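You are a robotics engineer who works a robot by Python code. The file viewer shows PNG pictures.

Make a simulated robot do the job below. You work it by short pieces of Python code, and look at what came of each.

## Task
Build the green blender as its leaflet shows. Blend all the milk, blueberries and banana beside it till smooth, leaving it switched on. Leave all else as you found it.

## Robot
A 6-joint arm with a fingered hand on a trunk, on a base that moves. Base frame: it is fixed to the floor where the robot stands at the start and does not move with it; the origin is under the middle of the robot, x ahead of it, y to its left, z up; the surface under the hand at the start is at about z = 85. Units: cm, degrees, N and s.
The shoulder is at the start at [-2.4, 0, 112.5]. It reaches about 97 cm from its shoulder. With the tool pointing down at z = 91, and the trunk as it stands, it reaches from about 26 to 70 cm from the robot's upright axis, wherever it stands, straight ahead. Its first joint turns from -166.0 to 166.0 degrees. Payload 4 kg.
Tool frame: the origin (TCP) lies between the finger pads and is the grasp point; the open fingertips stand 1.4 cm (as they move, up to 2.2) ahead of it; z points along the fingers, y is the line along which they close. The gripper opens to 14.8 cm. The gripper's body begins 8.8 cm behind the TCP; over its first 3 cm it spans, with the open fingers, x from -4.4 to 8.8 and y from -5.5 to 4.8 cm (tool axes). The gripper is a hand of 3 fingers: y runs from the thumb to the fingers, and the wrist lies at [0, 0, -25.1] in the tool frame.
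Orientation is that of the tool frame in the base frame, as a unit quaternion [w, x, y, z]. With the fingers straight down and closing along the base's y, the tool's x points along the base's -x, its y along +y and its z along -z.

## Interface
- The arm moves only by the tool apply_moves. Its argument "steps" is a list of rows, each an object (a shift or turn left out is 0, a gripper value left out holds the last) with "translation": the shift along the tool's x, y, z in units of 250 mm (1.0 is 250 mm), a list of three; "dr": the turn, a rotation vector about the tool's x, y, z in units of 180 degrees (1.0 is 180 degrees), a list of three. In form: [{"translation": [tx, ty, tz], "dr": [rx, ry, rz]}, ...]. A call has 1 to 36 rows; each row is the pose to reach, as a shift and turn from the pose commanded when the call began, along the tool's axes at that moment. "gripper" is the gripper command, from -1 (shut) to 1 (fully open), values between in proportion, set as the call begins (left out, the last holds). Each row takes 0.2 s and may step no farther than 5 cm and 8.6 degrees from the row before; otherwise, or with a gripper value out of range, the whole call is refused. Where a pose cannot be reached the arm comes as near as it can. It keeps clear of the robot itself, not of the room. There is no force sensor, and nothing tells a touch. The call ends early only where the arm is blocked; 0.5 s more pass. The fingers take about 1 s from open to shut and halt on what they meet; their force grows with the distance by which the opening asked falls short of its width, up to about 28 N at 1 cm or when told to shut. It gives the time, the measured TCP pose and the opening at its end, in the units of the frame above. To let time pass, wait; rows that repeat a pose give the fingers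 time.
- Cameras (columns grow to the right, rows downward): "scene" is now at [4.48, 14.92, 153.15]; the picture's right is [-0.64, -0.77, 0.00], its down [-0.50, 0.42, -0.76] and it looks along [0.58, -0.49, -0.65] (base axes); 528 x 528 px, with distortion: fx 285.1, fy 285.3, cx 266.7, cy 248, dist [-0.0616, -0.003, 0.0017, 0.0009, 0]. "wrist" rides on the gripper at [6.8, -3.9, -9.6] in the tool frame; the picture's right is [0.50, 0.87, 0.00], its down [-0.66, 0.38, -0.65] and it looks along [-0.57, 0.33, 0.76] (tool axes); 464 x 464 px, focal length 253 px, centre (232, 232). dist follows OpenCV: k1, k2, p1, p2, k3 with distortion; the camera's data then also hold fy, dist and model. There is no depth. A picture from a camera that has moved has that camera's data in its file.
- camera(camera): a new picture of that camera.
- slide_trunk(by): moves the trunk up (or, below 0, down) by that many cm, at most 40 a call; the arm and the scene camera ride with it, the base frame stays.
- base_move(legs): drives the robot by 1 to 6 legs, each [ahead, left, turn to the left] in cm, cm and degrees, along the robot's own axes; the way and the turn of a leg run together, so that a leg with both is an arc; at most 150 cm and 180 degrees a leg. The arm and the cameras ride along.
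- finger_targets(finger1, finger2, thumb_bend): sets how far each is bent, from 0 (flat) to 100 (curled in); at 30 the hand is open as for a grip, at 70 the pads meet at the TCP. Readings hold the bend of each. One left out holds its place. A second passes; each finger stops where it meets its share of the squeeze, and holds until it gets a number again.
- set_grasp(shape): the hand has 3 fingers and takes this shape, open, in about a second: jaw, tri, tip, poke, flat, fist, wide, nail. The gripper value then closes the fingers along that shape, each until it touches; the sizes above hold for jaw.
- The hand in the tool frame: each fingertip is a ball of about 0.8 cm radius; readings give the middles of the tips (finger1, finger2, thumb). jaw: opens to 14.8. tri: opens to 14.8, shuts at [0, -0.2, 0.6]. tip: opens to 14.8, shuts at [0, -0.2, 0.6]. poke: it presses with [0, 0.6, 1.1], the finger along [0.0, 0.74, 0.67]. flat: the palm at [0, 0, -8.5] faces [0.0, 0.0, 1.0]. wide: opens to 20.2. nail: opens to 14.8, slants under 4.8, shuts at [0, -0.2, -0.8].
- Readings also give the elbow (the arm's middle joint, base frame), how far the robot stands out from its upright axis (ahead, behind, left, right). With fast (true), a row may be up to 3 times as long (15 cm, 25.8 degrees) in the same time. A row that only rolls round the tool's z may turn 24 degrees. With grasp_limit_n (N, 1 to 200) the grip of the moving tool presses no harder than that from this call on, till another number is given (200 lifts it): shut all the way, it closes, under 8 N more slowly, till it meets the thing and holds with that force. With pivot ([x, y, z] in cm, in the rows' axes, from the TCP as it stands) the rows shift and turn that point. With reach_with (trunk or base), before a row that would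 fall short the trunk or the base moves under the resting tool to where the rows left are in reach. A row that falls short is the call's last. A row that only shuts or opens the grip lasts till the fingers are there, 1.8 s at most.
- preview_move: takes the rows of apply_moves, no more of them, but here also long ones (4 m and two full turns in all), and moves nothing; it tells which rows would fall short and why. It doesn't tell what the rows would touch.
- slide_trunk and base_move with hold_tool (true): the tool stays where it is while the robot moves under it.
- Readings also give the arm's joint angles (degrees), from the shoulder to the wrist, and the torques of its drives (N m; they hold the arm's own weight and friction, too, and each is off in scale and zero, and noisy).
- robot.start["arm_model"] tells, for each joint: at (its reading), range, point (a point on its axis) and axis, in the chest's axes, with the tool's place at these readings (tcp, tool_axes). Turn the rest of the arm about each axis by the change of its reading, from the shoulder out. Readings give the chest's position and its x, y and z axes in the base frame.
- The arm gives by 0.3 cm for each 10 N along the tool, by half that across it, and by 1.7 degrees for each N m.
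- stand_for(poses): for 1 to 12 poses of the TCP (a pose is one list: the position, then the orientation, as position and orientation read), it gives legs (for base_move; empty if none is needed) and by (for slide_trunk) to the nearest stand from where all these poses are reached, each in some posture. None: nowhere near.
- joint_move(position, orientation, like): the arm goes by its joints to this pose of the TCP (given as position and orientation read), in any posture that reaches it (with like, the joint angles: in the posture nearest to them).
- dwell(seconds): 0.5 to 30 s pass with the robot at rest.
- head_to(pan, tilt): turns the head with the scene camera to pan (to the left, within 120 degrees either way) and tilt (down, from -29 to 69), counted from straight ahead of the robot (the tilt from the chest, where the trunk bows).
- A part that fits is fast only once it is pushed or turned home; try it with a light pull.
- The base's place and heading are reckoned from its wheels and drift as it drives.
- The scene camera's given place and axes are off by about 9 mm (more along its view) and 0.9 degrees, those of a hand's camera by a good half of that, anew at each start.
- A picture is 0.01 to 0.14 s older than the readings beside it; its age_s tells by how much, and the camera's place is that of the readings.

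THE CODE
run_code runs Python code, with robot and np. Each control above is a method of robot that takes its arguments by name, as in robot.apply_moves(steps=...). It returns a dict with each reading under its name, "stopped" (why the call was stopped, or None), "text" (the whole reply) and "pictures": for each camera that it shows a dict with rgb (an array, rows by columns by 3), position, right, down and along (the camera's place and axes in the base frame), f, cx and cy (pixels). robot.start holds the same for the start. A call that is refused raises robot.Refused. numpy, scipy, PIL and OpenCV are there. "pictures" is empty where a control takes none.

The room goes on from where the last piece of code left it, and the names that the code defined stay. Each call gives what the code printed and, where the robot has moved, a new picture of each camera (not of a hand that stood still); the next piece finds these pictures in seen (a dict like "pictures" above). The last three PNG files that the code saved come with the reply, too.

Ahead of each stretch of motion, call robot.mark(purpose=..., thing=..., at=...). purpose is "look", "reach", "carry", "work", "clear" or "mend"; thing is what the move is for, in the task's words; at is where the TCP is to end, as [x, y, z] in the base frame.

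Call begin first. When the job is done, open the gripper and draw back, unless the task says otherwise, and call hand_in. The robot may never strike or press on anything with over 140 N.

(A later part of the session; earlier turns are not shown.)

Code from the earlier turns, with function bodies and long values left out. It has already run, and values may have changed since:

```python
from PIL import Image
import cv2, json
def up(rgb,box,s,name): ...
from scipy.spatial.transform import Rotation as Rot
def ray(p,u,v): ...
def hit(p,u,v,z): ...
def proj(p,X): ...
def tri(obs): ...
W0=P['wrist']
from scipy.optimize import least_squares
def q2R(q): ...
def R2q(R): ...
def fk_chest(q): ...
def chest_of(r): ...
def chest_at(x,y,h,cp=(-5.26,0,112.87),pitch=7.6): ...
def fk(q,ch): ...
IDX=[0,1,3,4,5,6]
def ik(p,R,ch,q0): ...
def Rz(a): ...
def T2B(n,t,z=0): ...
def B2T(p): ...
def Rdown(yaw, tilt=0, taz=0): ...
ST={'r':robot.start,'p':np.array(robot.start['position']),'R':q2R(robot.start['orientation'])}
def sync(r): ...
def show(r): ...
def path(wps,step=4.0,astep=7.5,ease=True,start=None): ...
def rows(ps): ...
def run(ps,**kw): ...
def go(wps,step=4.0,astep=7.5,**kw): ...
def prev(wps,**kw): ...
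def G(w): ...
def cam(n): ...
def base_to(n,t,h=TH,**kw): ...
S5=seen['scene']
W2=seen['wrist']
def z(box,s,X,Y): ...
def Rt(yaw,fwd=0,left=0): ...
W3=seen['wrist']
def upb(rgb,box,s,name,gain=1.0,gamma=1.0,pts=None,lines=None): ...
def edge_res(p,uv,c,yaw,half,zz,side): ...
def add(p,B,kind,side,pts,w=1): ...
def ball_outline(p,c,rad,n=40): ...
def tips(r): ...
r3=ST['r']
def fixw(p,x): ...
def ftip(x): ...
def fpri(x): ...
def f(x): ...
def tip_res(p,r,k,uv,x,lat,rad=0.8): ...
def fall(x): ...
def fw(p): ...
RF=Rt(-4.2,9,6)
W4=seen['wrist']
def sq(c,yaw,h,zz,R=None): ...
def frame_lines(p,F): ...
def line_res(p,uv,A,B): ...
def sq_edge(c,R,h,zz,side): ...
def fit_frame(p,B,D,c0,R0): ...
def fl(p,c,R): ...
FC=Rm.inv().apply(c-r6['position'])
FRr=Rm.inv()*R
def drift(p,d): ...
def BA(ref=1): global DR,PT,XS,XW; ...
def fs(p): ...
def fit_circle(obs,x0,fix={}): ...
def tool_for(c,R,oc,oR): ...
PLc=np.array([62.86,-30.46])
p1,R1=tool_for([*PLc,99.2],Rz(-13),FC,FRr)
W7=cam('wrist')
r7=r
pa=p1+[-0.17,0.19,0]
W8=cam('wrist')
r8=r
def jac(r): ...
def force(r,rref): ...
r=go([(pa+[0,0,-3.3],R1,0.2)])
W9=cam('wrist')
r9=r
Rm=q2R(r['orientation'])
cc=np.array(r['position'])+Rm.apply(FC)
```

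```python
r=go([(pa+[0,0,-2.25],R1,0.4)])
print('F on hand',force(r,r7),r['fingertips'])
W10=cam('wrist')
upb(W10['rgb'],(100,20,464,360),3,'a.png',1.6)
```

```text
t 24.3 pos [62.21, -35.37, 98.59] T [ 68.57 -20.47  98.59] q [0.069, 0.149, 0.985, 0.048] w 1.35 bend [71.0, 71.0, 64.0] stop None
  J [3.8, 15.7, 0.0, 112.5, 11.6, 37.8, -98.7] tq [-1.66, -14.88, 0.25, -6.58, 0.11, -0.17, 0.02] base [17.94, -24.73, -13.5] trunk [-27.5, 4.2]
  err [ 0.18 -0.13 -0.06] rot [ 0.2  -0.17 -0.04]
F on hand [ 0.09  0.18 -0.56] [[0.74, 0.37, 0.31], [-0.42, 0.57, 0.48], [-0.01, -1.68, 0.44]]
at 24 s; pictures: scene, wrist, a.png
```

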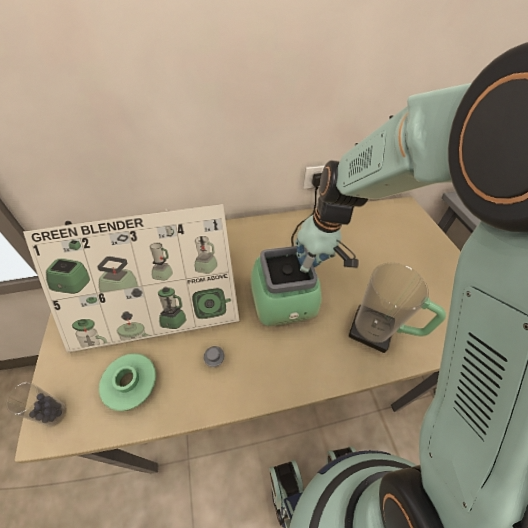

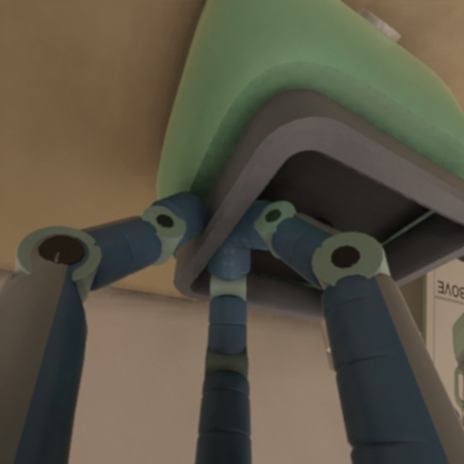

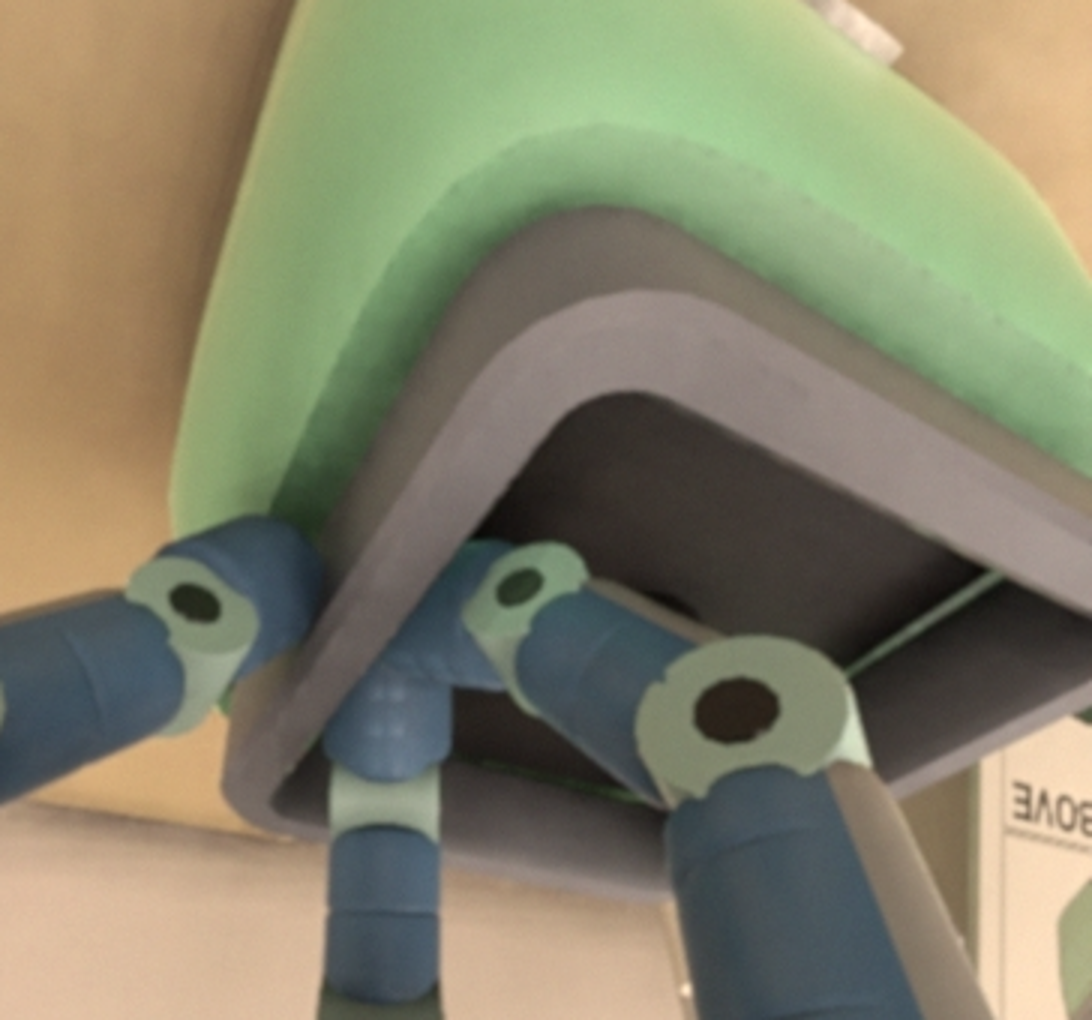

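```python
from scipy.ndimage import map_coordinates, gaussian_filter
def find_edges(p,A,B,n=12,rng=4,t0=0.15,t1=0.85,thr=1.0,sg=0.7):
    img=gaussian_filter(p['rgb'].astype(float),(sg,sg,0)); out=[]
    for t in np.linspace(t0,t1,n):
        X=A+(B-A)*t; u=proj(p,X)[0]; d=proj(p,X+(B-A)*.01)[0]-u; d/=np.linalg.norm(d); nn=np.array([-d[1],d[0]])
        if not(5<u[0]<img.shape[1]-5 and 5<u[1]<img.shape[0]-5): continue
        ss=np.arange(-rng-1,rng+1.01,0.25); prof=0
        for k in (-2,-1,0,1,2):
            q=u+ss[:,None]*nn+k*d-0.5
            prof=prof+np.stack([map_coordinates(img[...,c],[q[:,1],q[:,0]],order=3,mode='nearest') for c in range(3)],1)/5
        g=np.linalg.norm(np.gradient(prof,0.25,axis=0),axis=1); i=4+np.argmax(g[4:-4])
        if g[i]>thr and g[i]>=g[i-1] and g[i]>=g[i+1]: out.append(u+nn*(ss[i]+0.25*0.5*(g[i-1]-g[i+1])/(g[i-1]-2*g[i]+g[i+1]-1e-9)))
    return out
upb(W0['rgb'],(75,200,170,270),11,'a.png',2.5,0.8)
upb(W9['rgb'],(230,190,464,330),5,'b.png',3,0.8)
upb(W8['rgb'],(230,190,464,330),5,'c.png',3,0.8)
```

```text
at 24 s; pictures: a.png, b.png, c.png
```

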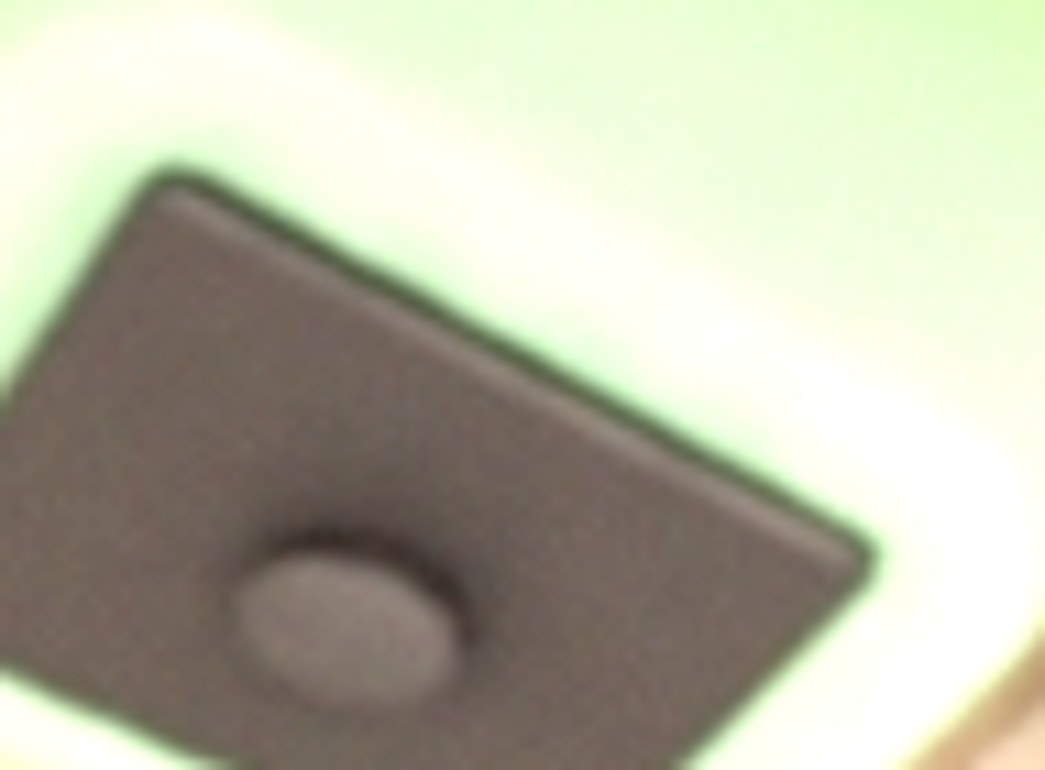

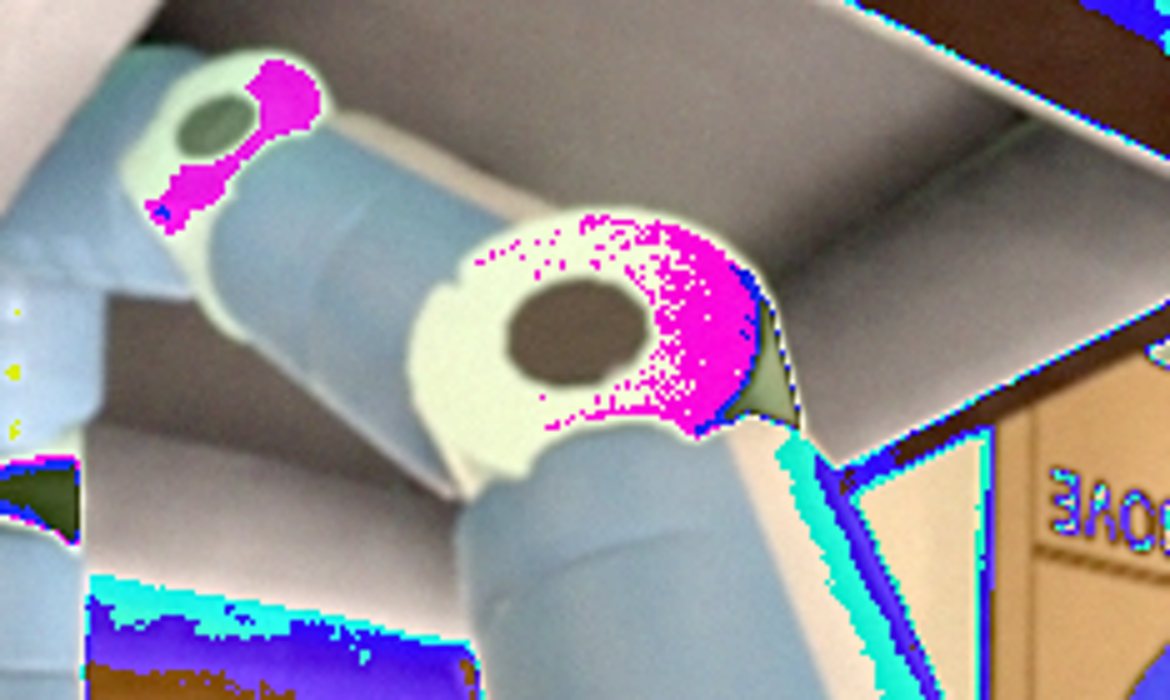

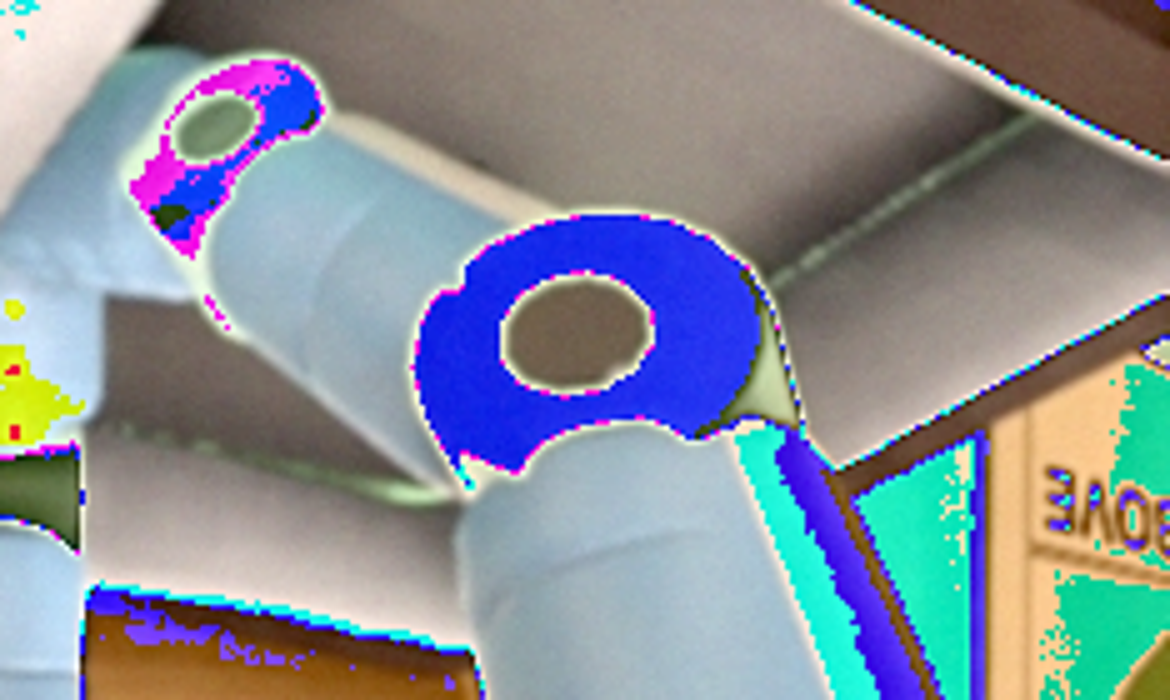

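```python
def upb(rgb,box,s,name,gain=1.0,gamma=1.0,pts=None,lines=None):
    a=np.clip(255*(float(gain)*rgb.astype(float)/255.)**gamma,0,255).astype(np.uint8)
    im=Image.fromarray(a).crop(box); im=np.array(im.resize((int(im.width*s),int(im.height*s)),Image.BICUBIC))
    for L in (lines or []):
        q=(np.clip((np.array(L)-box[:2])*s,-5000,5000)*16).astype(np.int32); cv2.polylines(im,[q],False,(255,0,0),1,cv2.LINE_AA,4)
    for p in (pts if pts is not None else []):
        cv2.circle(im,tuple(int(v) for v in (np.array(p)-box[:2])*s),2,(0,255,255),-1)
    Image.fromarray(im).save(name)
SEG={('bo','R'):(.12,.45),('bo','N'):(.12,.7),('to','R'):(.12,.8),('to','N'):(.12,.7),('ti','R'):(.08,.7),('ti','N'):(.08,.7),('to','F'):(.4,.85),('to','L'):(.35,.7),('ti','L'):(.3,.7),('ti','F'):(.4,.85)}
def auto_frame(p,c,R,dims=None,it=3):
    free=dims is None; dm=np.array([5.9,5.9,5.0,2.0]) if free else np.array(dims)
    def ed(c,R,dm,k,s_): return sq_edge(c,R,{'bo':dm[0],'to':dm[1],'ti':dm[2]}[k],dm[3] if k[0]=='t' else 0,s_)
    for i in range(it):
        D={ks:find_edges(p,*ed(c,R,dm,*ks),rng=[5,3,2][i],t0=t[0],t1=t[1],thr=.7) for ks,t in SEG.items()}
        def f(x):
            cc=x[:3];RR=Rot.from_rotvec(np.radians(x[3:6]))*R; d2=x[6:] if free else dm
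            e=[line_res(p,uv,*ed(cc,RR,d2,*ks)) for ks,pts in D.items() for uv in pts]
            return e+([(cc[2]-85.05)*300]+list(RR.as_rotvec()[:2]*3000) if free else [])
        s=least_squares(f,[*c,0,0,0]+(list(dm) if free else []),loss='soft_l1',f_scale=.4)
        c=s.x[:3];R=Rot.from_rotvec(np.radians(s.x[3:6]))*R
        if free: dm=s.x[6:]
    print(c,R.as_euler('xyz',degrees=True),dm,np.median(np.abs(s.fun)).round(2))
    return c,R,dm,[uv for v in D.values() for uv in v]
c4,R4,DM,pp=auto_frame(fw(W4),np.array([89.83,-22.15,85.05]),Rz(-4.2))
upb(W4['rgb'],(100,60,464,360),3,'a.png',1.6,pts=pp)
for nm,W,rr in [('7',W7,r7),('8',W8,r8),('9',W9,r9),('10',W10,ST['r'])]:
    Rm=q2R(rr['orientation']);c,R,_,pp=auto_frame(fw(W),np.array(rr['position'])+Rm.apply(FC),Rm*FRr,DM)
    print(nm,'tips',tips(rr)[:,2],'corners z',[round(float((c+R.apply([a,b,0]))[2]),2) for a,b in [(-5.5,-5.5),(-5.5,5.5),(5.5,5.5),(5.5,-5.5)]])
    if nm=='9': upb(W['rgb'],(100,60,464,360),3,'b.png',1.6,pts=pp)
# plate top: back and left edges seen from afar; base top: front and right plate feet
c0_=np.array([62.86,-30.46,0]);Rp=Rz(-13)
DD=[]
for p in (fw(W0),fw(W2)):
    for s_,k in [('F','t'),('L','t'),('N','b'),('R','b')]:
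        DD+=[(p,uv,s_,k) for uv in find_edges(p,*sq_edge(c0_,Rp,4.67,97 if k=='t' else 96.6,s_),rng=3)]
for W in (W7,W10):
    DD+=[(fw(W),uv,'L','t') for uv in find_edges(fw(W),*sq_edge(c0_,Rp,4.67,97,'L'),rng=3 if W is W7 else 2,t0=.3,t1=.65)] if W is W7 else []
s=least_squares(lambda x:[line_res(p,uv,*sq_edge(np.array([x[0],x[1],0]),Rz(x[2]),x[3],x[4] if k=='t' else x[5],s_)) for p,uv,s_,k in DD],[62.86,-30.46,-13,4.67,97,96.6],loss='soft_l1',f_scale=.4);print(s.x,np.median(np.abs(s.fun)))
```

```text
[ 89.88 -22.08  85.05] [-0.   -0.   -4.43] [6.07 6.09 5.08 2.06] 0.16
[ 63.12 -30.49  99.14] [  0.95   0.08 -13.42] [6.07 6.09 5.08 2.06] 0.33
7 tips [100.48 100.54 100.21] corners z [99.06, 99.24, 99.22, 99.04]
[ 63.07 -30.12  96.33] [  1.94  -2.04 -14.17] [6.07 6.09 5.08 2.06] 0.61
8 tips [98.02 98.07 97.76] corners z [95.95, 96.32, 96.71, 96.34]
[ 62.57 -30.85  97.06] [ -3.53   0.51 -13.72] [6.07 6.09 5.08 2.06] 0.64
9 tips [97.99 98.04 97.72] corners z [97.44, 96.77, 96.67, 97.35]
[ 62.94 -30.5   97.01] [  0.62  -1.15 -14.91] [6.07 6.09 5.08 2.06] 0.45
10 tips [98.24 98.23 97.96] corners z [96.84, 96.96, 97.18, 97.06]
[ 62.88 -30.45 -12.39   4.73  97.01  96.6 ] 0.07789409163972735
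at 24 s; pictures: a.png, b.png
```

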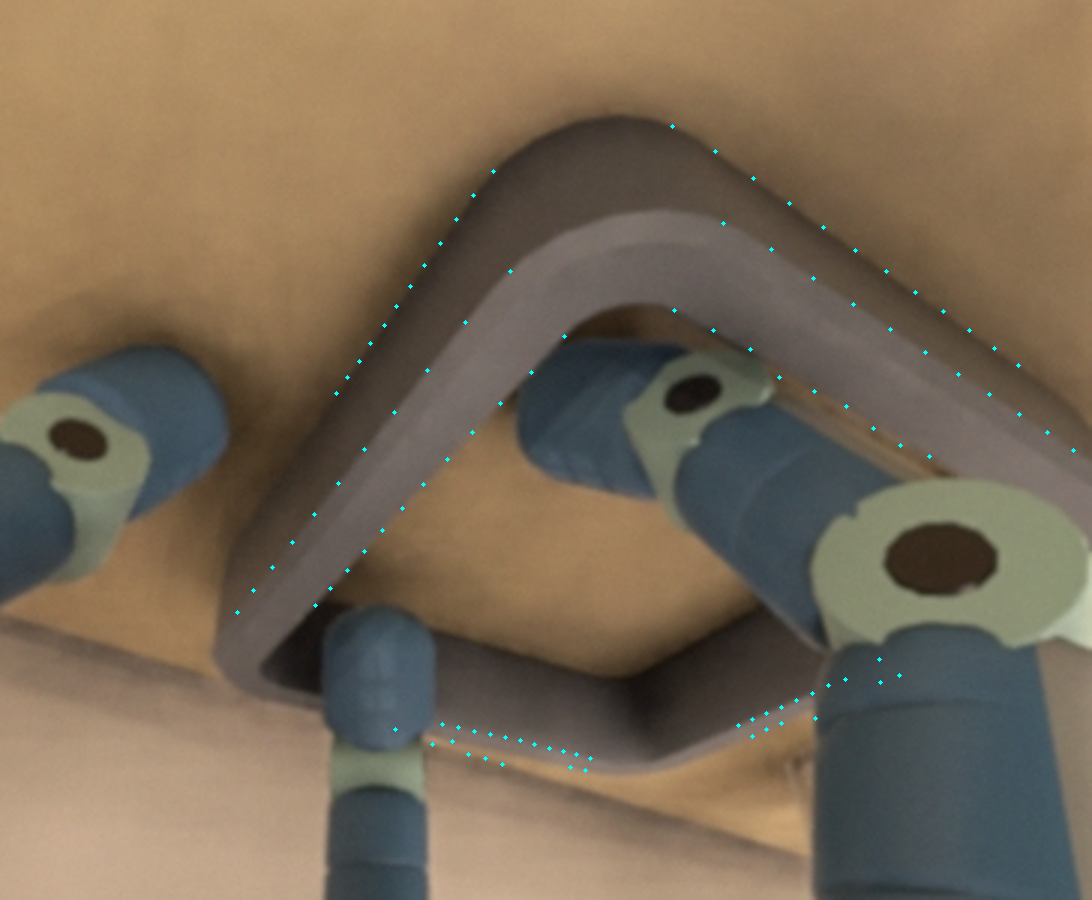

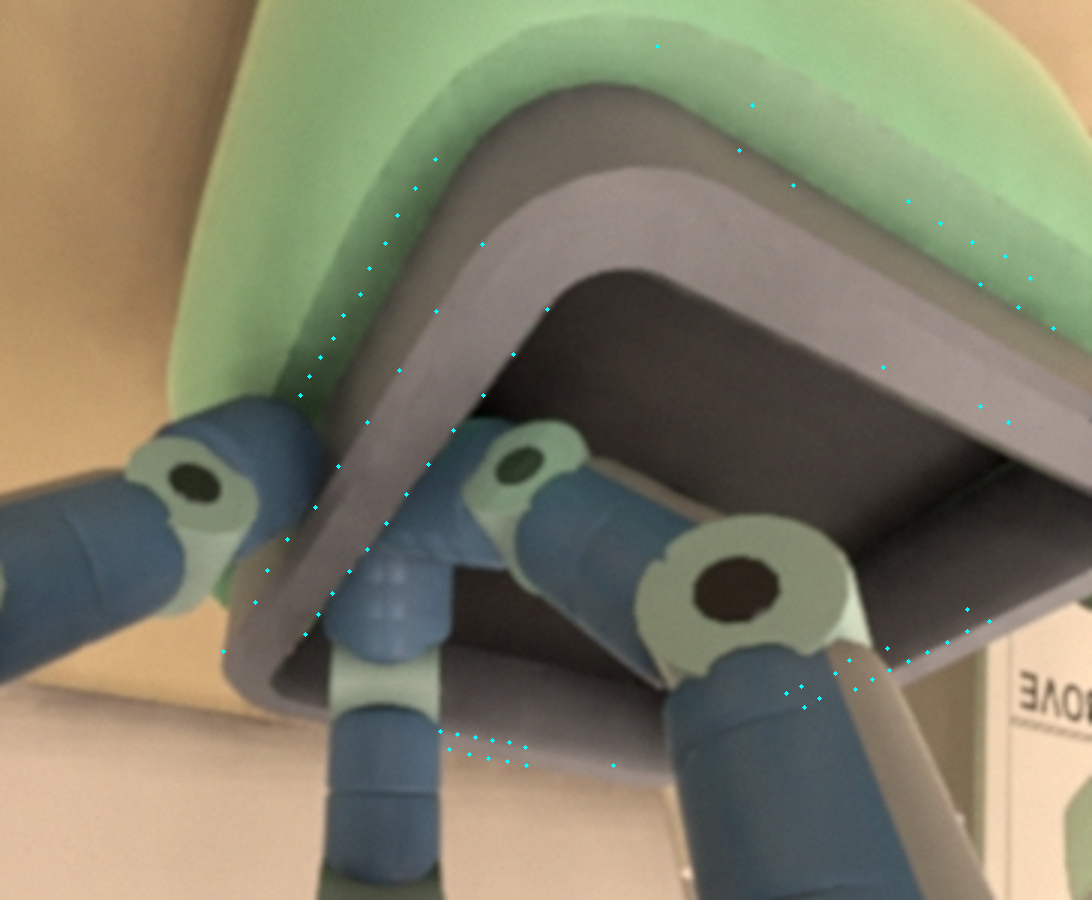

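```python
HO,HI,HF=6.07,5.08,2.06
r10=ST['r']
D={('bo','R'):[(480,275),(400,400),(335,520)],('bo','N'):[(700,243),(880,345),(1050,445)],('to','R'):[(480,375),(400,500),(260,720)],('to','N'):[(760,320),(900,400),(1070,500)],('ti','R'):[(540,440),(470,540),(300,765)],('ti','N'):[(700,410),(850,492),(1050,600)],('to','F'):[(450,865),(560,885),(660,900)],('to','L'):[(900,790),(1080,700)],('ti','L'):[(890,778),(1080,680)]}
c,R=fit_frame(fw(W10),((100,20),3),D,[62.9,-30.5,96.9],Rz(-13))
SEG={('bo','R'):(.16,.45),('bo','N'):(.16,.7),('to','R'):(.14,.8),('to','N'):(.16,.7),('ti','R'):(.08,.7),('ti','N'):(.08,.7),('to','F'):(.45,.85),('to','L'):(.3,.58),('ti','L'):(.25,.55),('ti','F'):(.45,.85)}
def auto_frame(p,c,R,dm,rs=(2.5,2,1.5)):
    def ed(c,R,k,s_): return sq_edge(c,R,{'bo':dm[0],'to':dm[1],'ti':dm[2]}[k],dm[3] if k[0]=='t' else 0,s_)
    for rg in rs:
        D={ks:find_edges(p,*ed(c,R,*ks),rng=rg,t0=t[0],t1=t[1],thr=1.2) for ks,t in SEG.items()}
        s=least_squares(lambda x:[line_res(p,uv,*ed(x[:3],Rot.from_rotvec(np.radians(x[3:6]))*R,*ks)) for ks,pts in D.items() for uv in pts],[*c,0,0,0],loss='soft_l1',f_scale=.4)
        c=s.x[:3];R=Rot.from_rotvec(np.radians(s.x[3:6]))*R
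    print(c,R.as_euler('xyz',degrees=True),np.median(np.abs(s.fun)).round(2),'corners z',[round(float((c+R.apply([a,b,0]))[2]),2) for a,b in [(-5.5,-5.5),(-5.5,5.5),(5.5,5.5),(5.5,-5.5)]])
    return c,R,[uv for v in D.values() for uv in v]
c,R,pp=auto_frame(fw(W10),c,R,DM)
upb(W10['rgb'],(100,60,464,360),3,'a.png',1.6,pts=pp)
Rm=q2R(r10['orientation']);FC=Rm.inv().apply(c-r10['position']);FRr=Rm.inv()*R
for W,rr in [(W9,r9),(W8,r8)]:
    Rm=q2R(rr['orientation']);_,_,pp=auto_frame(fw(W),np.array(rr['position'])+Rm.apply(FC),Rm*FRr,DM,(4,2.5,2))
    if W is W9: upb(W['rgb'],(100,60,464,360),3,'b.png',1.6,pts=pp)
```

```text
[ 63.17 -30.35  96.8    1.07  -0.41  -0.57] 1.173091195618261
[ 63.12 -30.51  97.  ] [  0.95   0.3  -14.04] 0.45 corners z [96.94, 97.12, 97.07, 96.88]
[ 63.05 -30.81  96.74] [ -0.35  -0.65 -13.93] 0.41 corners z [96.71, 96.65, 96.77, 96.84]
[ 63.05 -30.44  96.88] [  1.68  -1.02 -13.86] 0.47 corners z [96.62, 96.95, 97.14, 96.82]
at 24 s; pictures: a.png, b.png
```

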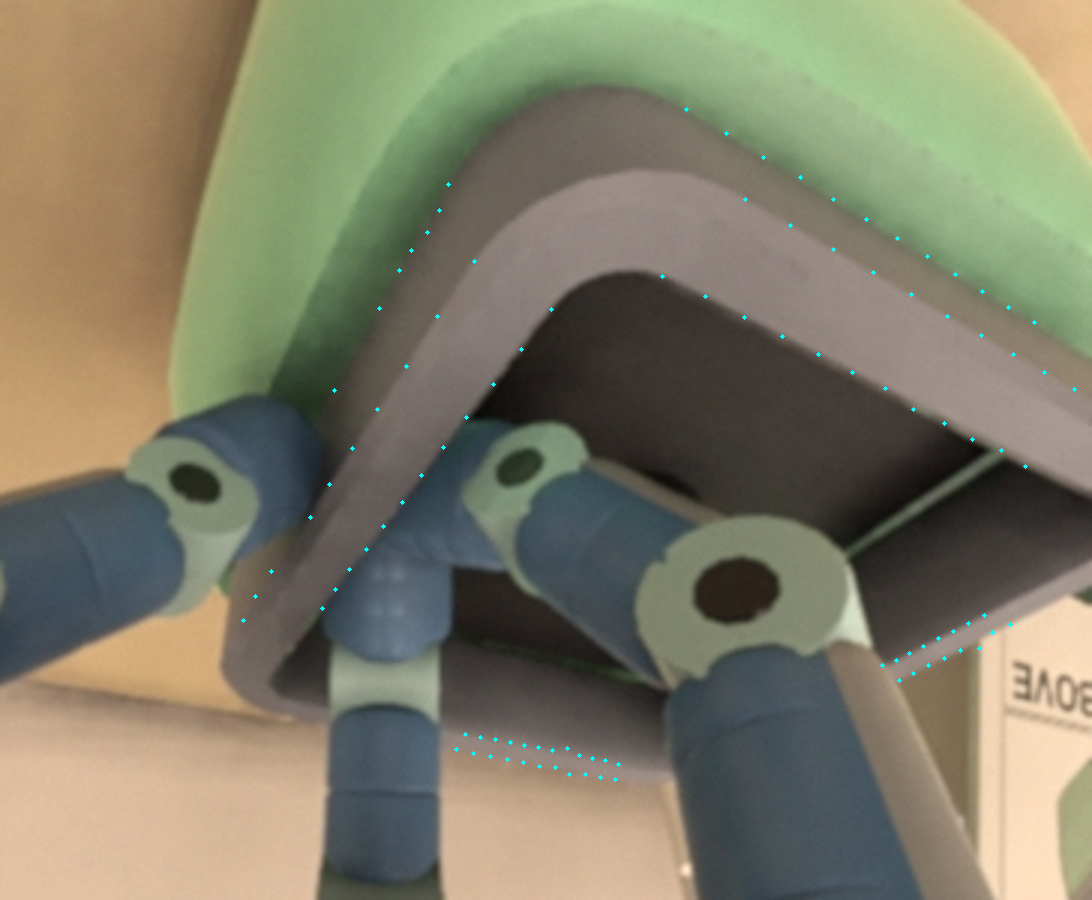

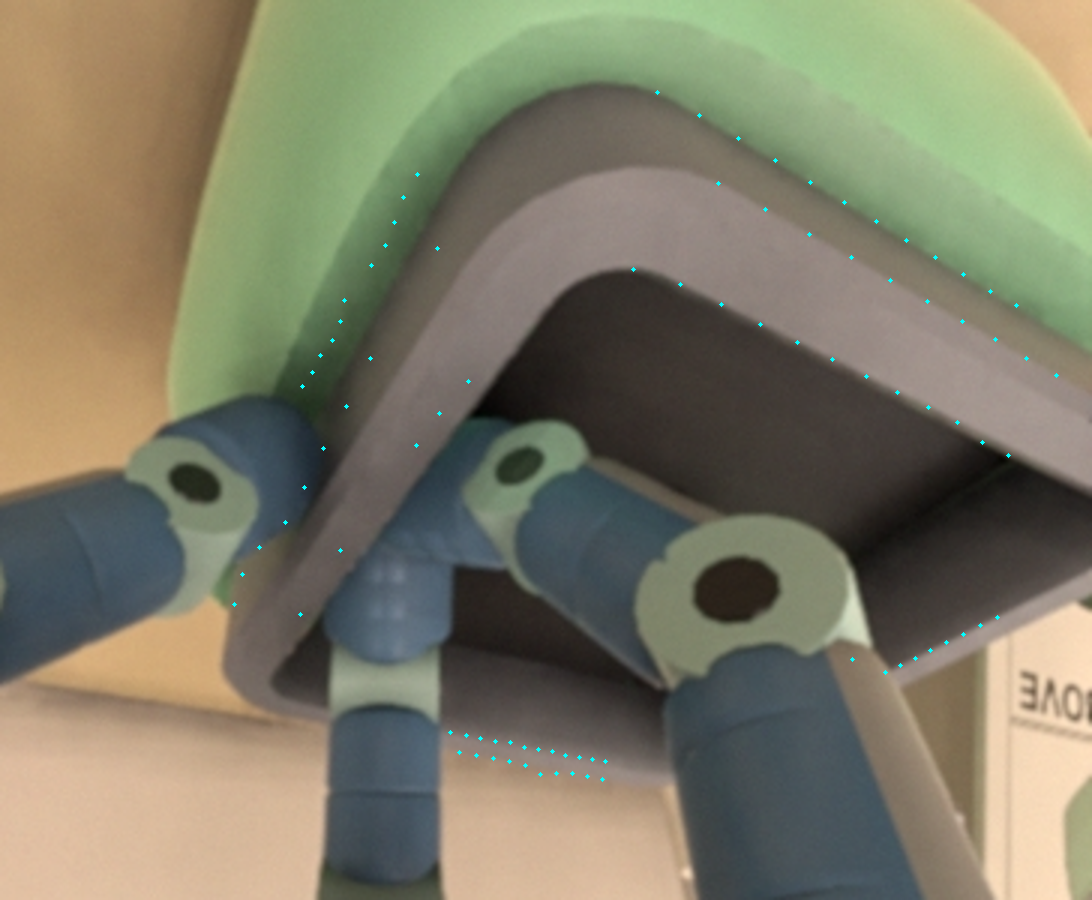

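```python
A3=np.stack([W3['right'],W3['down'],W3['along']],1);Rm3=q2R(r3['orientation'])
CAMR=Rm3.inv().as_matrix()@A3;CAMP=Rm3.inv().apply(W3['position']-r3['position'])
def tool_of(p):
    R=Rot.from_matrix(np.stack([p['right'],p['down'],p['along']],1)@CAMR.T); return p['position']-R.apply(CAMP),R
print(tool_of(W9)[0],r9['position'],tool_of(W10)[0],r10['position'])
c10,R10,_=auto_frame(fw(W10),np.array(r10['position'])+q2R(r10['orientation']).apply(FC),q2R(r10['orientation'])*FRr,DM)
oc=ST['R'].inv().apply(c10-ST['p']);oR=ST['R'].inv()*R10
PLc=np.array([62.88,-30.45]);PLY=-12.5
Rgoal=Rz(PLY)*Rot.from_euler('x',-0.6,degrees=True)
p2,R2=tool_for([*PLc,96.6],Rgoal,oc,oR);print(p2)
robot.mark(purpose='work',thing='blender frame (gasket)',at=p2.tolist())
r=go([(p2+[0,0,1.6],R2,0.7),(p2+[0,0,0.2],R2,0.5),(p2+[0,0,-1.4],R2,0.4)],grasp_limit_n=200)
print('F on hand',force(r,r7),r['fingertips'])
W11=cam('wrist');r11=r
upb(W11['rgb'],(100,20,464,360),3,'a.png',1.6)
```

```text
[ 62.25 -35.37  98.33] [62.22, -35.57, 98.35] [ 62.19 -35.5   98.64] [62.21, -35.37, 98.59]
[ 63.12 -30.49  97.01] [  1.19   0.39 -13.99] 0.33 corners z [96.93, 97.16, 97.09, 96.86]
[ 61.92 -35.17  98.39]
t 26.5 pos [62.24, -35.25, 98.22] T [ 68.57 -20.35  98.22] q [0.077, 0.136, 0.987, 0.031] w 1.48 bend [72.0, 72.0, 64.0] stop None
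  J [2.7, 15.7, 0.0, 113.4, 8.7, 35.3, -97.2] tq [-0.13, -0.54, -0.11, 3.76, -0.35, 1.52, 0.07] base [17.94, -24.73, -13.5] trunk [-27.5, 4.2]
  err [ 0.32 -0.08  1.23] rot [-0.13 -0.88 -0.2 ]
F on hand [ 3.3   0.26 28.37] [[0.66, 0.45, 0.23], [-0.31, 0.33, 0.28], [-0.03, -1.56, 0.41]]
at 27 s; pictures: scene, wrist, a.png
```

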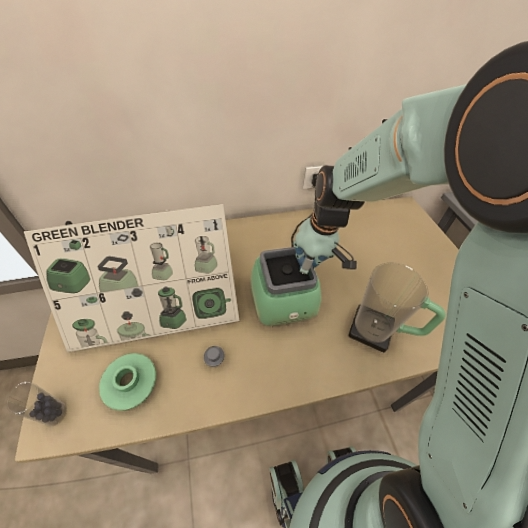

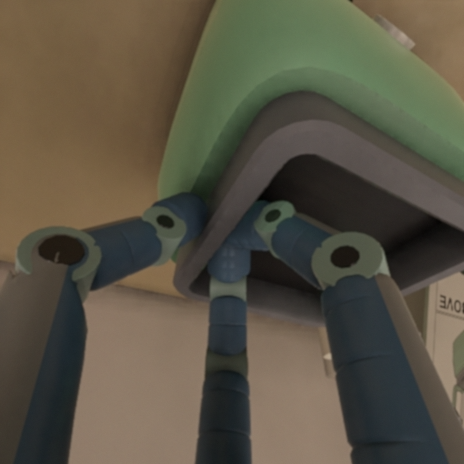

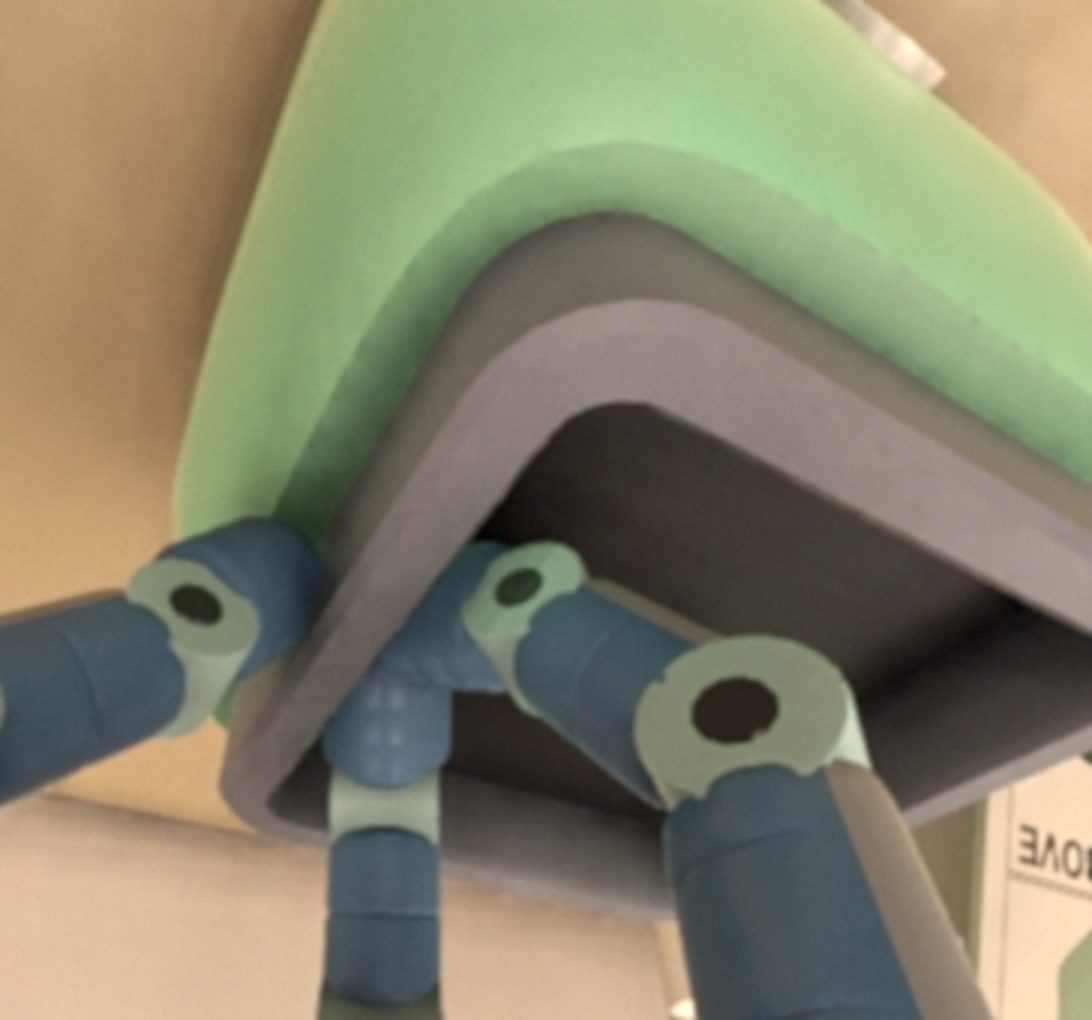

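```python
r=go([(p2+[0,0,0.3],R2,0.5)])
print('F on hand',force(r,r7),r['fingertips'])
W12=cam('wrist')
upb(W12['rgb'],(100,20,464,360),3,'a.png',1.6)
```

```text
t 27.7 pos [62.09, -35.29, 98.74] T [ 68.44 -20.42  98.74] q [0.07, 0.136, 0.988, 0.031] w 1.43 bend [71.0, 72.0, 65.0] stop None
  J [2.7, 15.1, 0.0, 113.1, 8.2, 36.9, -96.6] tq [-0.98, -14.44, 0.13, -5.78, 0.06, -0.14, 0.02] base [17.94, -24.72, -13.5] trunk [-27.5, 4.2]
  err [ 0.17 -0.12  0.05] rot [-0.03 -0.08 -0.16]
F on hand [0.27 0.64 1.22] [[0.66, 0.45, 0.23], [-0.3, 0.56, 0.31], [-0.03, -1.56, 0.41]]
at 28 s; pictures: scene, wrist, a.png
```

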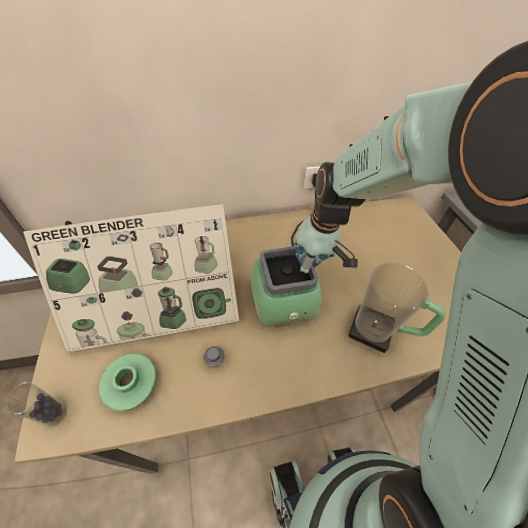

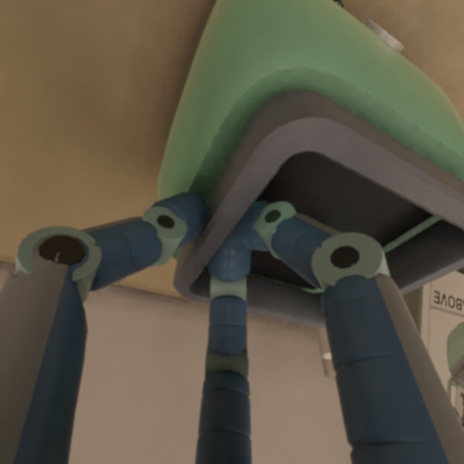

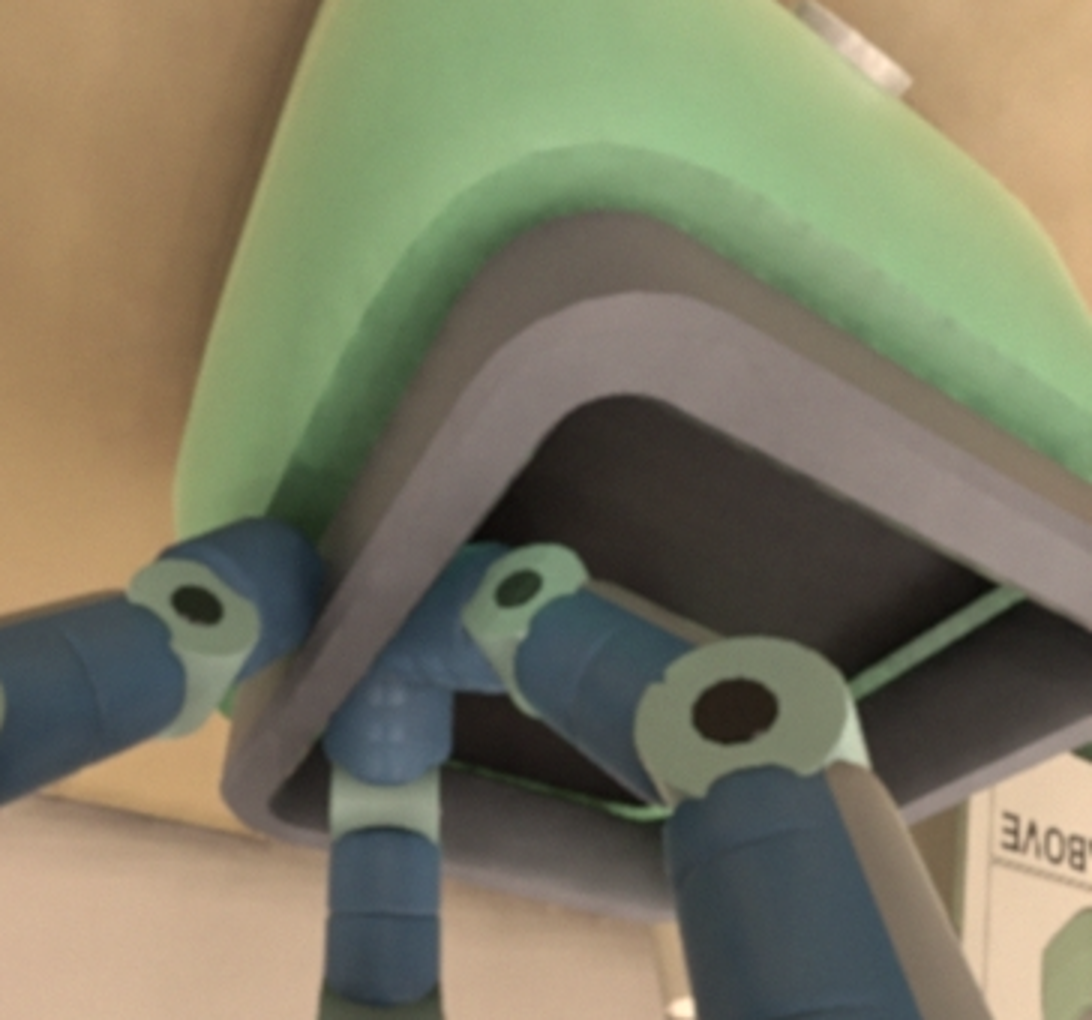

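```python
pt,Rt_=tool_of(W12)
c12,R12,_=auto_frame(fw(W12),pt+Rt_.apply(FC),Rt_*Rot.from_euler('x',0,degrees=True)*FRr,DM,(5,4,2.5,2))
JUG=np.array([45.18,-46.45]);JY=-52.6
RJ=Rdown(-8)
print(ik(np.array([*JUG,102.7]),RJ,chest_of(ST['r']),ST['r']['joint angles']))
print(ik(np.array([*PLc,114.7]),Rdown(32),chest_of(ST['r']),ST['r']['joint angles']))
print(np.abs(seen['scene']['rgb'][295:328,250:325].astype(float)-S5['rgb'][295:328,250:325]).mean())
a=np.hstack([S5['rgb'][240:335,240:335],seen['scene']['rgb'][240:335,240:335]]);upb(a,(0,0,190,95),6,'a.png')
```

```text
[ 62.97 -30.17  96.71] [  0.4    0.65 -12.55] 0.31 corners z [96.73, 96.81, 96.68, 96.61]
(array([  24.91,    2.15,    0.  ,  124.61,    4.41,   46.43, -123.18]), 2.0906712398550545e-14)
(array([  -6.35,    8.56,    0.  ,   92.92,   -0.88,   70.99, -128.84]), 7.406175104152536e-13)
3.1084175084175083
at 28 s; pictures: a.png
```

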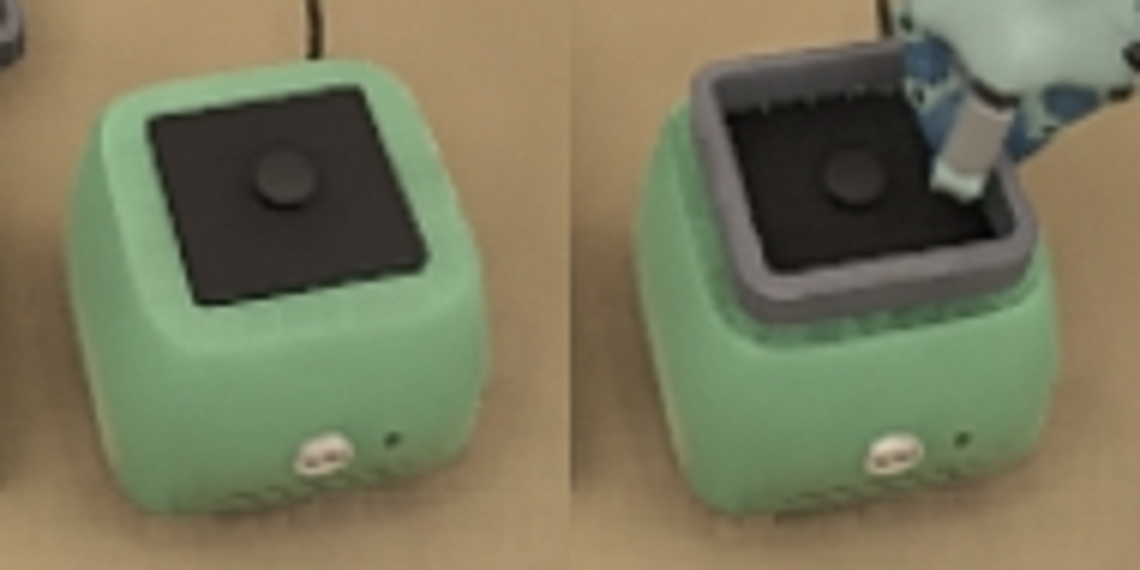

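```python
robot.mark(purpose='carry',thing='blender frame (gasket)',at=p2.tolist())
p3=p2+[-0.08,-0.08,-0.15]
r=go([(p3,R2,0.3)])
robot.mark(purpose='clear',thing='blender frame (gasket)',at=(p3+[0,0,6]).tolist())
r=run([(p3,R2),(p3+[0,0,0.1],R2),(p3+[0,0,0.4],R2)]+path([(p3+[0,0,2],R2,1),(p3+[-0.5,-0.3,7],R2,3)],start=(p3+[0,0,0.4],R2)),gripper=G(4))
W13=cam('wrist')
robot.mark(purpose='reach',thing='jug',at=[*JUG,102.7])
r=go([((57,-39,111),Rt(-10,4,2)),((*(JUG+[0.5,0.5]),111),RJ)],gripper=1)
W14=cam('wrist');r14=r
def circ(c,rad,zz,n=60): return np.array([[c[0]+rad*np.cos(t),c[1]+rad*np.sin(t),zz] for t in np.linspace(0,2*np.pi,n)])
upb(W13['rgb'],(100,0,464,300),3,'a.png',1.6,lines=fl(fw(W13),np.array([*PLc,96.6]),Rz(PLY)))
upb(W14['rgb'],(0,0,464,464),2.4,'b.png',1.6,lines=[proj(fw(W14),circ(JUG,5.7,105.1)),proj(fw(W14),sq(JUG,JY,4.7,85)),proj(fw(W14),sq(JUG,JY,4.7,86.8))])
```

```text
t 28.4 pos [62.16, -35.49, 98.4] T [ 68.55 -20.6   98.4 ] q [0.072, 0.135, 0.988, 0.031] w 1.43 bend [71.0, 72.0, 65.0] stop None
  J [2.8, 15.4, 0.0, 113.3, 8.4, 36.3, -96.9] tq [-0.98, -13.47, -0.17, -4.64, 0.18, 0.31, -0.02] base [17.94, -24.73, -13.5] trunk [-27.5, 4.2]
  err [ 0.32 -0.24  0.16] rot [-0.06 -0.31 -0.05]
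t 31.7 pos [61.28, -35.61, 105.33] T [ 67.72 -20.91 105.33] q [0.071, 0.136, 0.988, 0.031] w 4.2 bend [59.0, 59.0, 58.0] stop None
  J [3.4, 8.6, 0.0, 110.1, 7.1, 46.4, -95.7] tq [-1.34, -13.05, 0.26, -6.88, 0.1, -0.23, 0.1] base [17.94, -24.73, -13.5] trunk [-27.5, 4.2]
  err [-0.06 -0.06  0.09] rot [-0.04 -0.19 -0.16]
t 33.5 pos [45.74, -46.05, 110.87] T [ 54.93 -34.58 110.87] q [0.002, 0.071, 0.997, 0.001] w 14.78 bend [30.0, 30.0, 30.0] stop None
  J [24.9, -4.2, 0.0, 116.9, 4.0, 60.5, -121.9] tq [-0.97, -8.91, 0.25, -7.6, -0.04, 0.01, 0.06] base [17.94, -24.72, -13.5] trunk [-27.5, 4.2]
  err [ 0.06 -0.1  -0.13] rot [ 0.1  -0.24 -0.15]
at 33 s; pictures: scene, wrist, a.png, b.png
```

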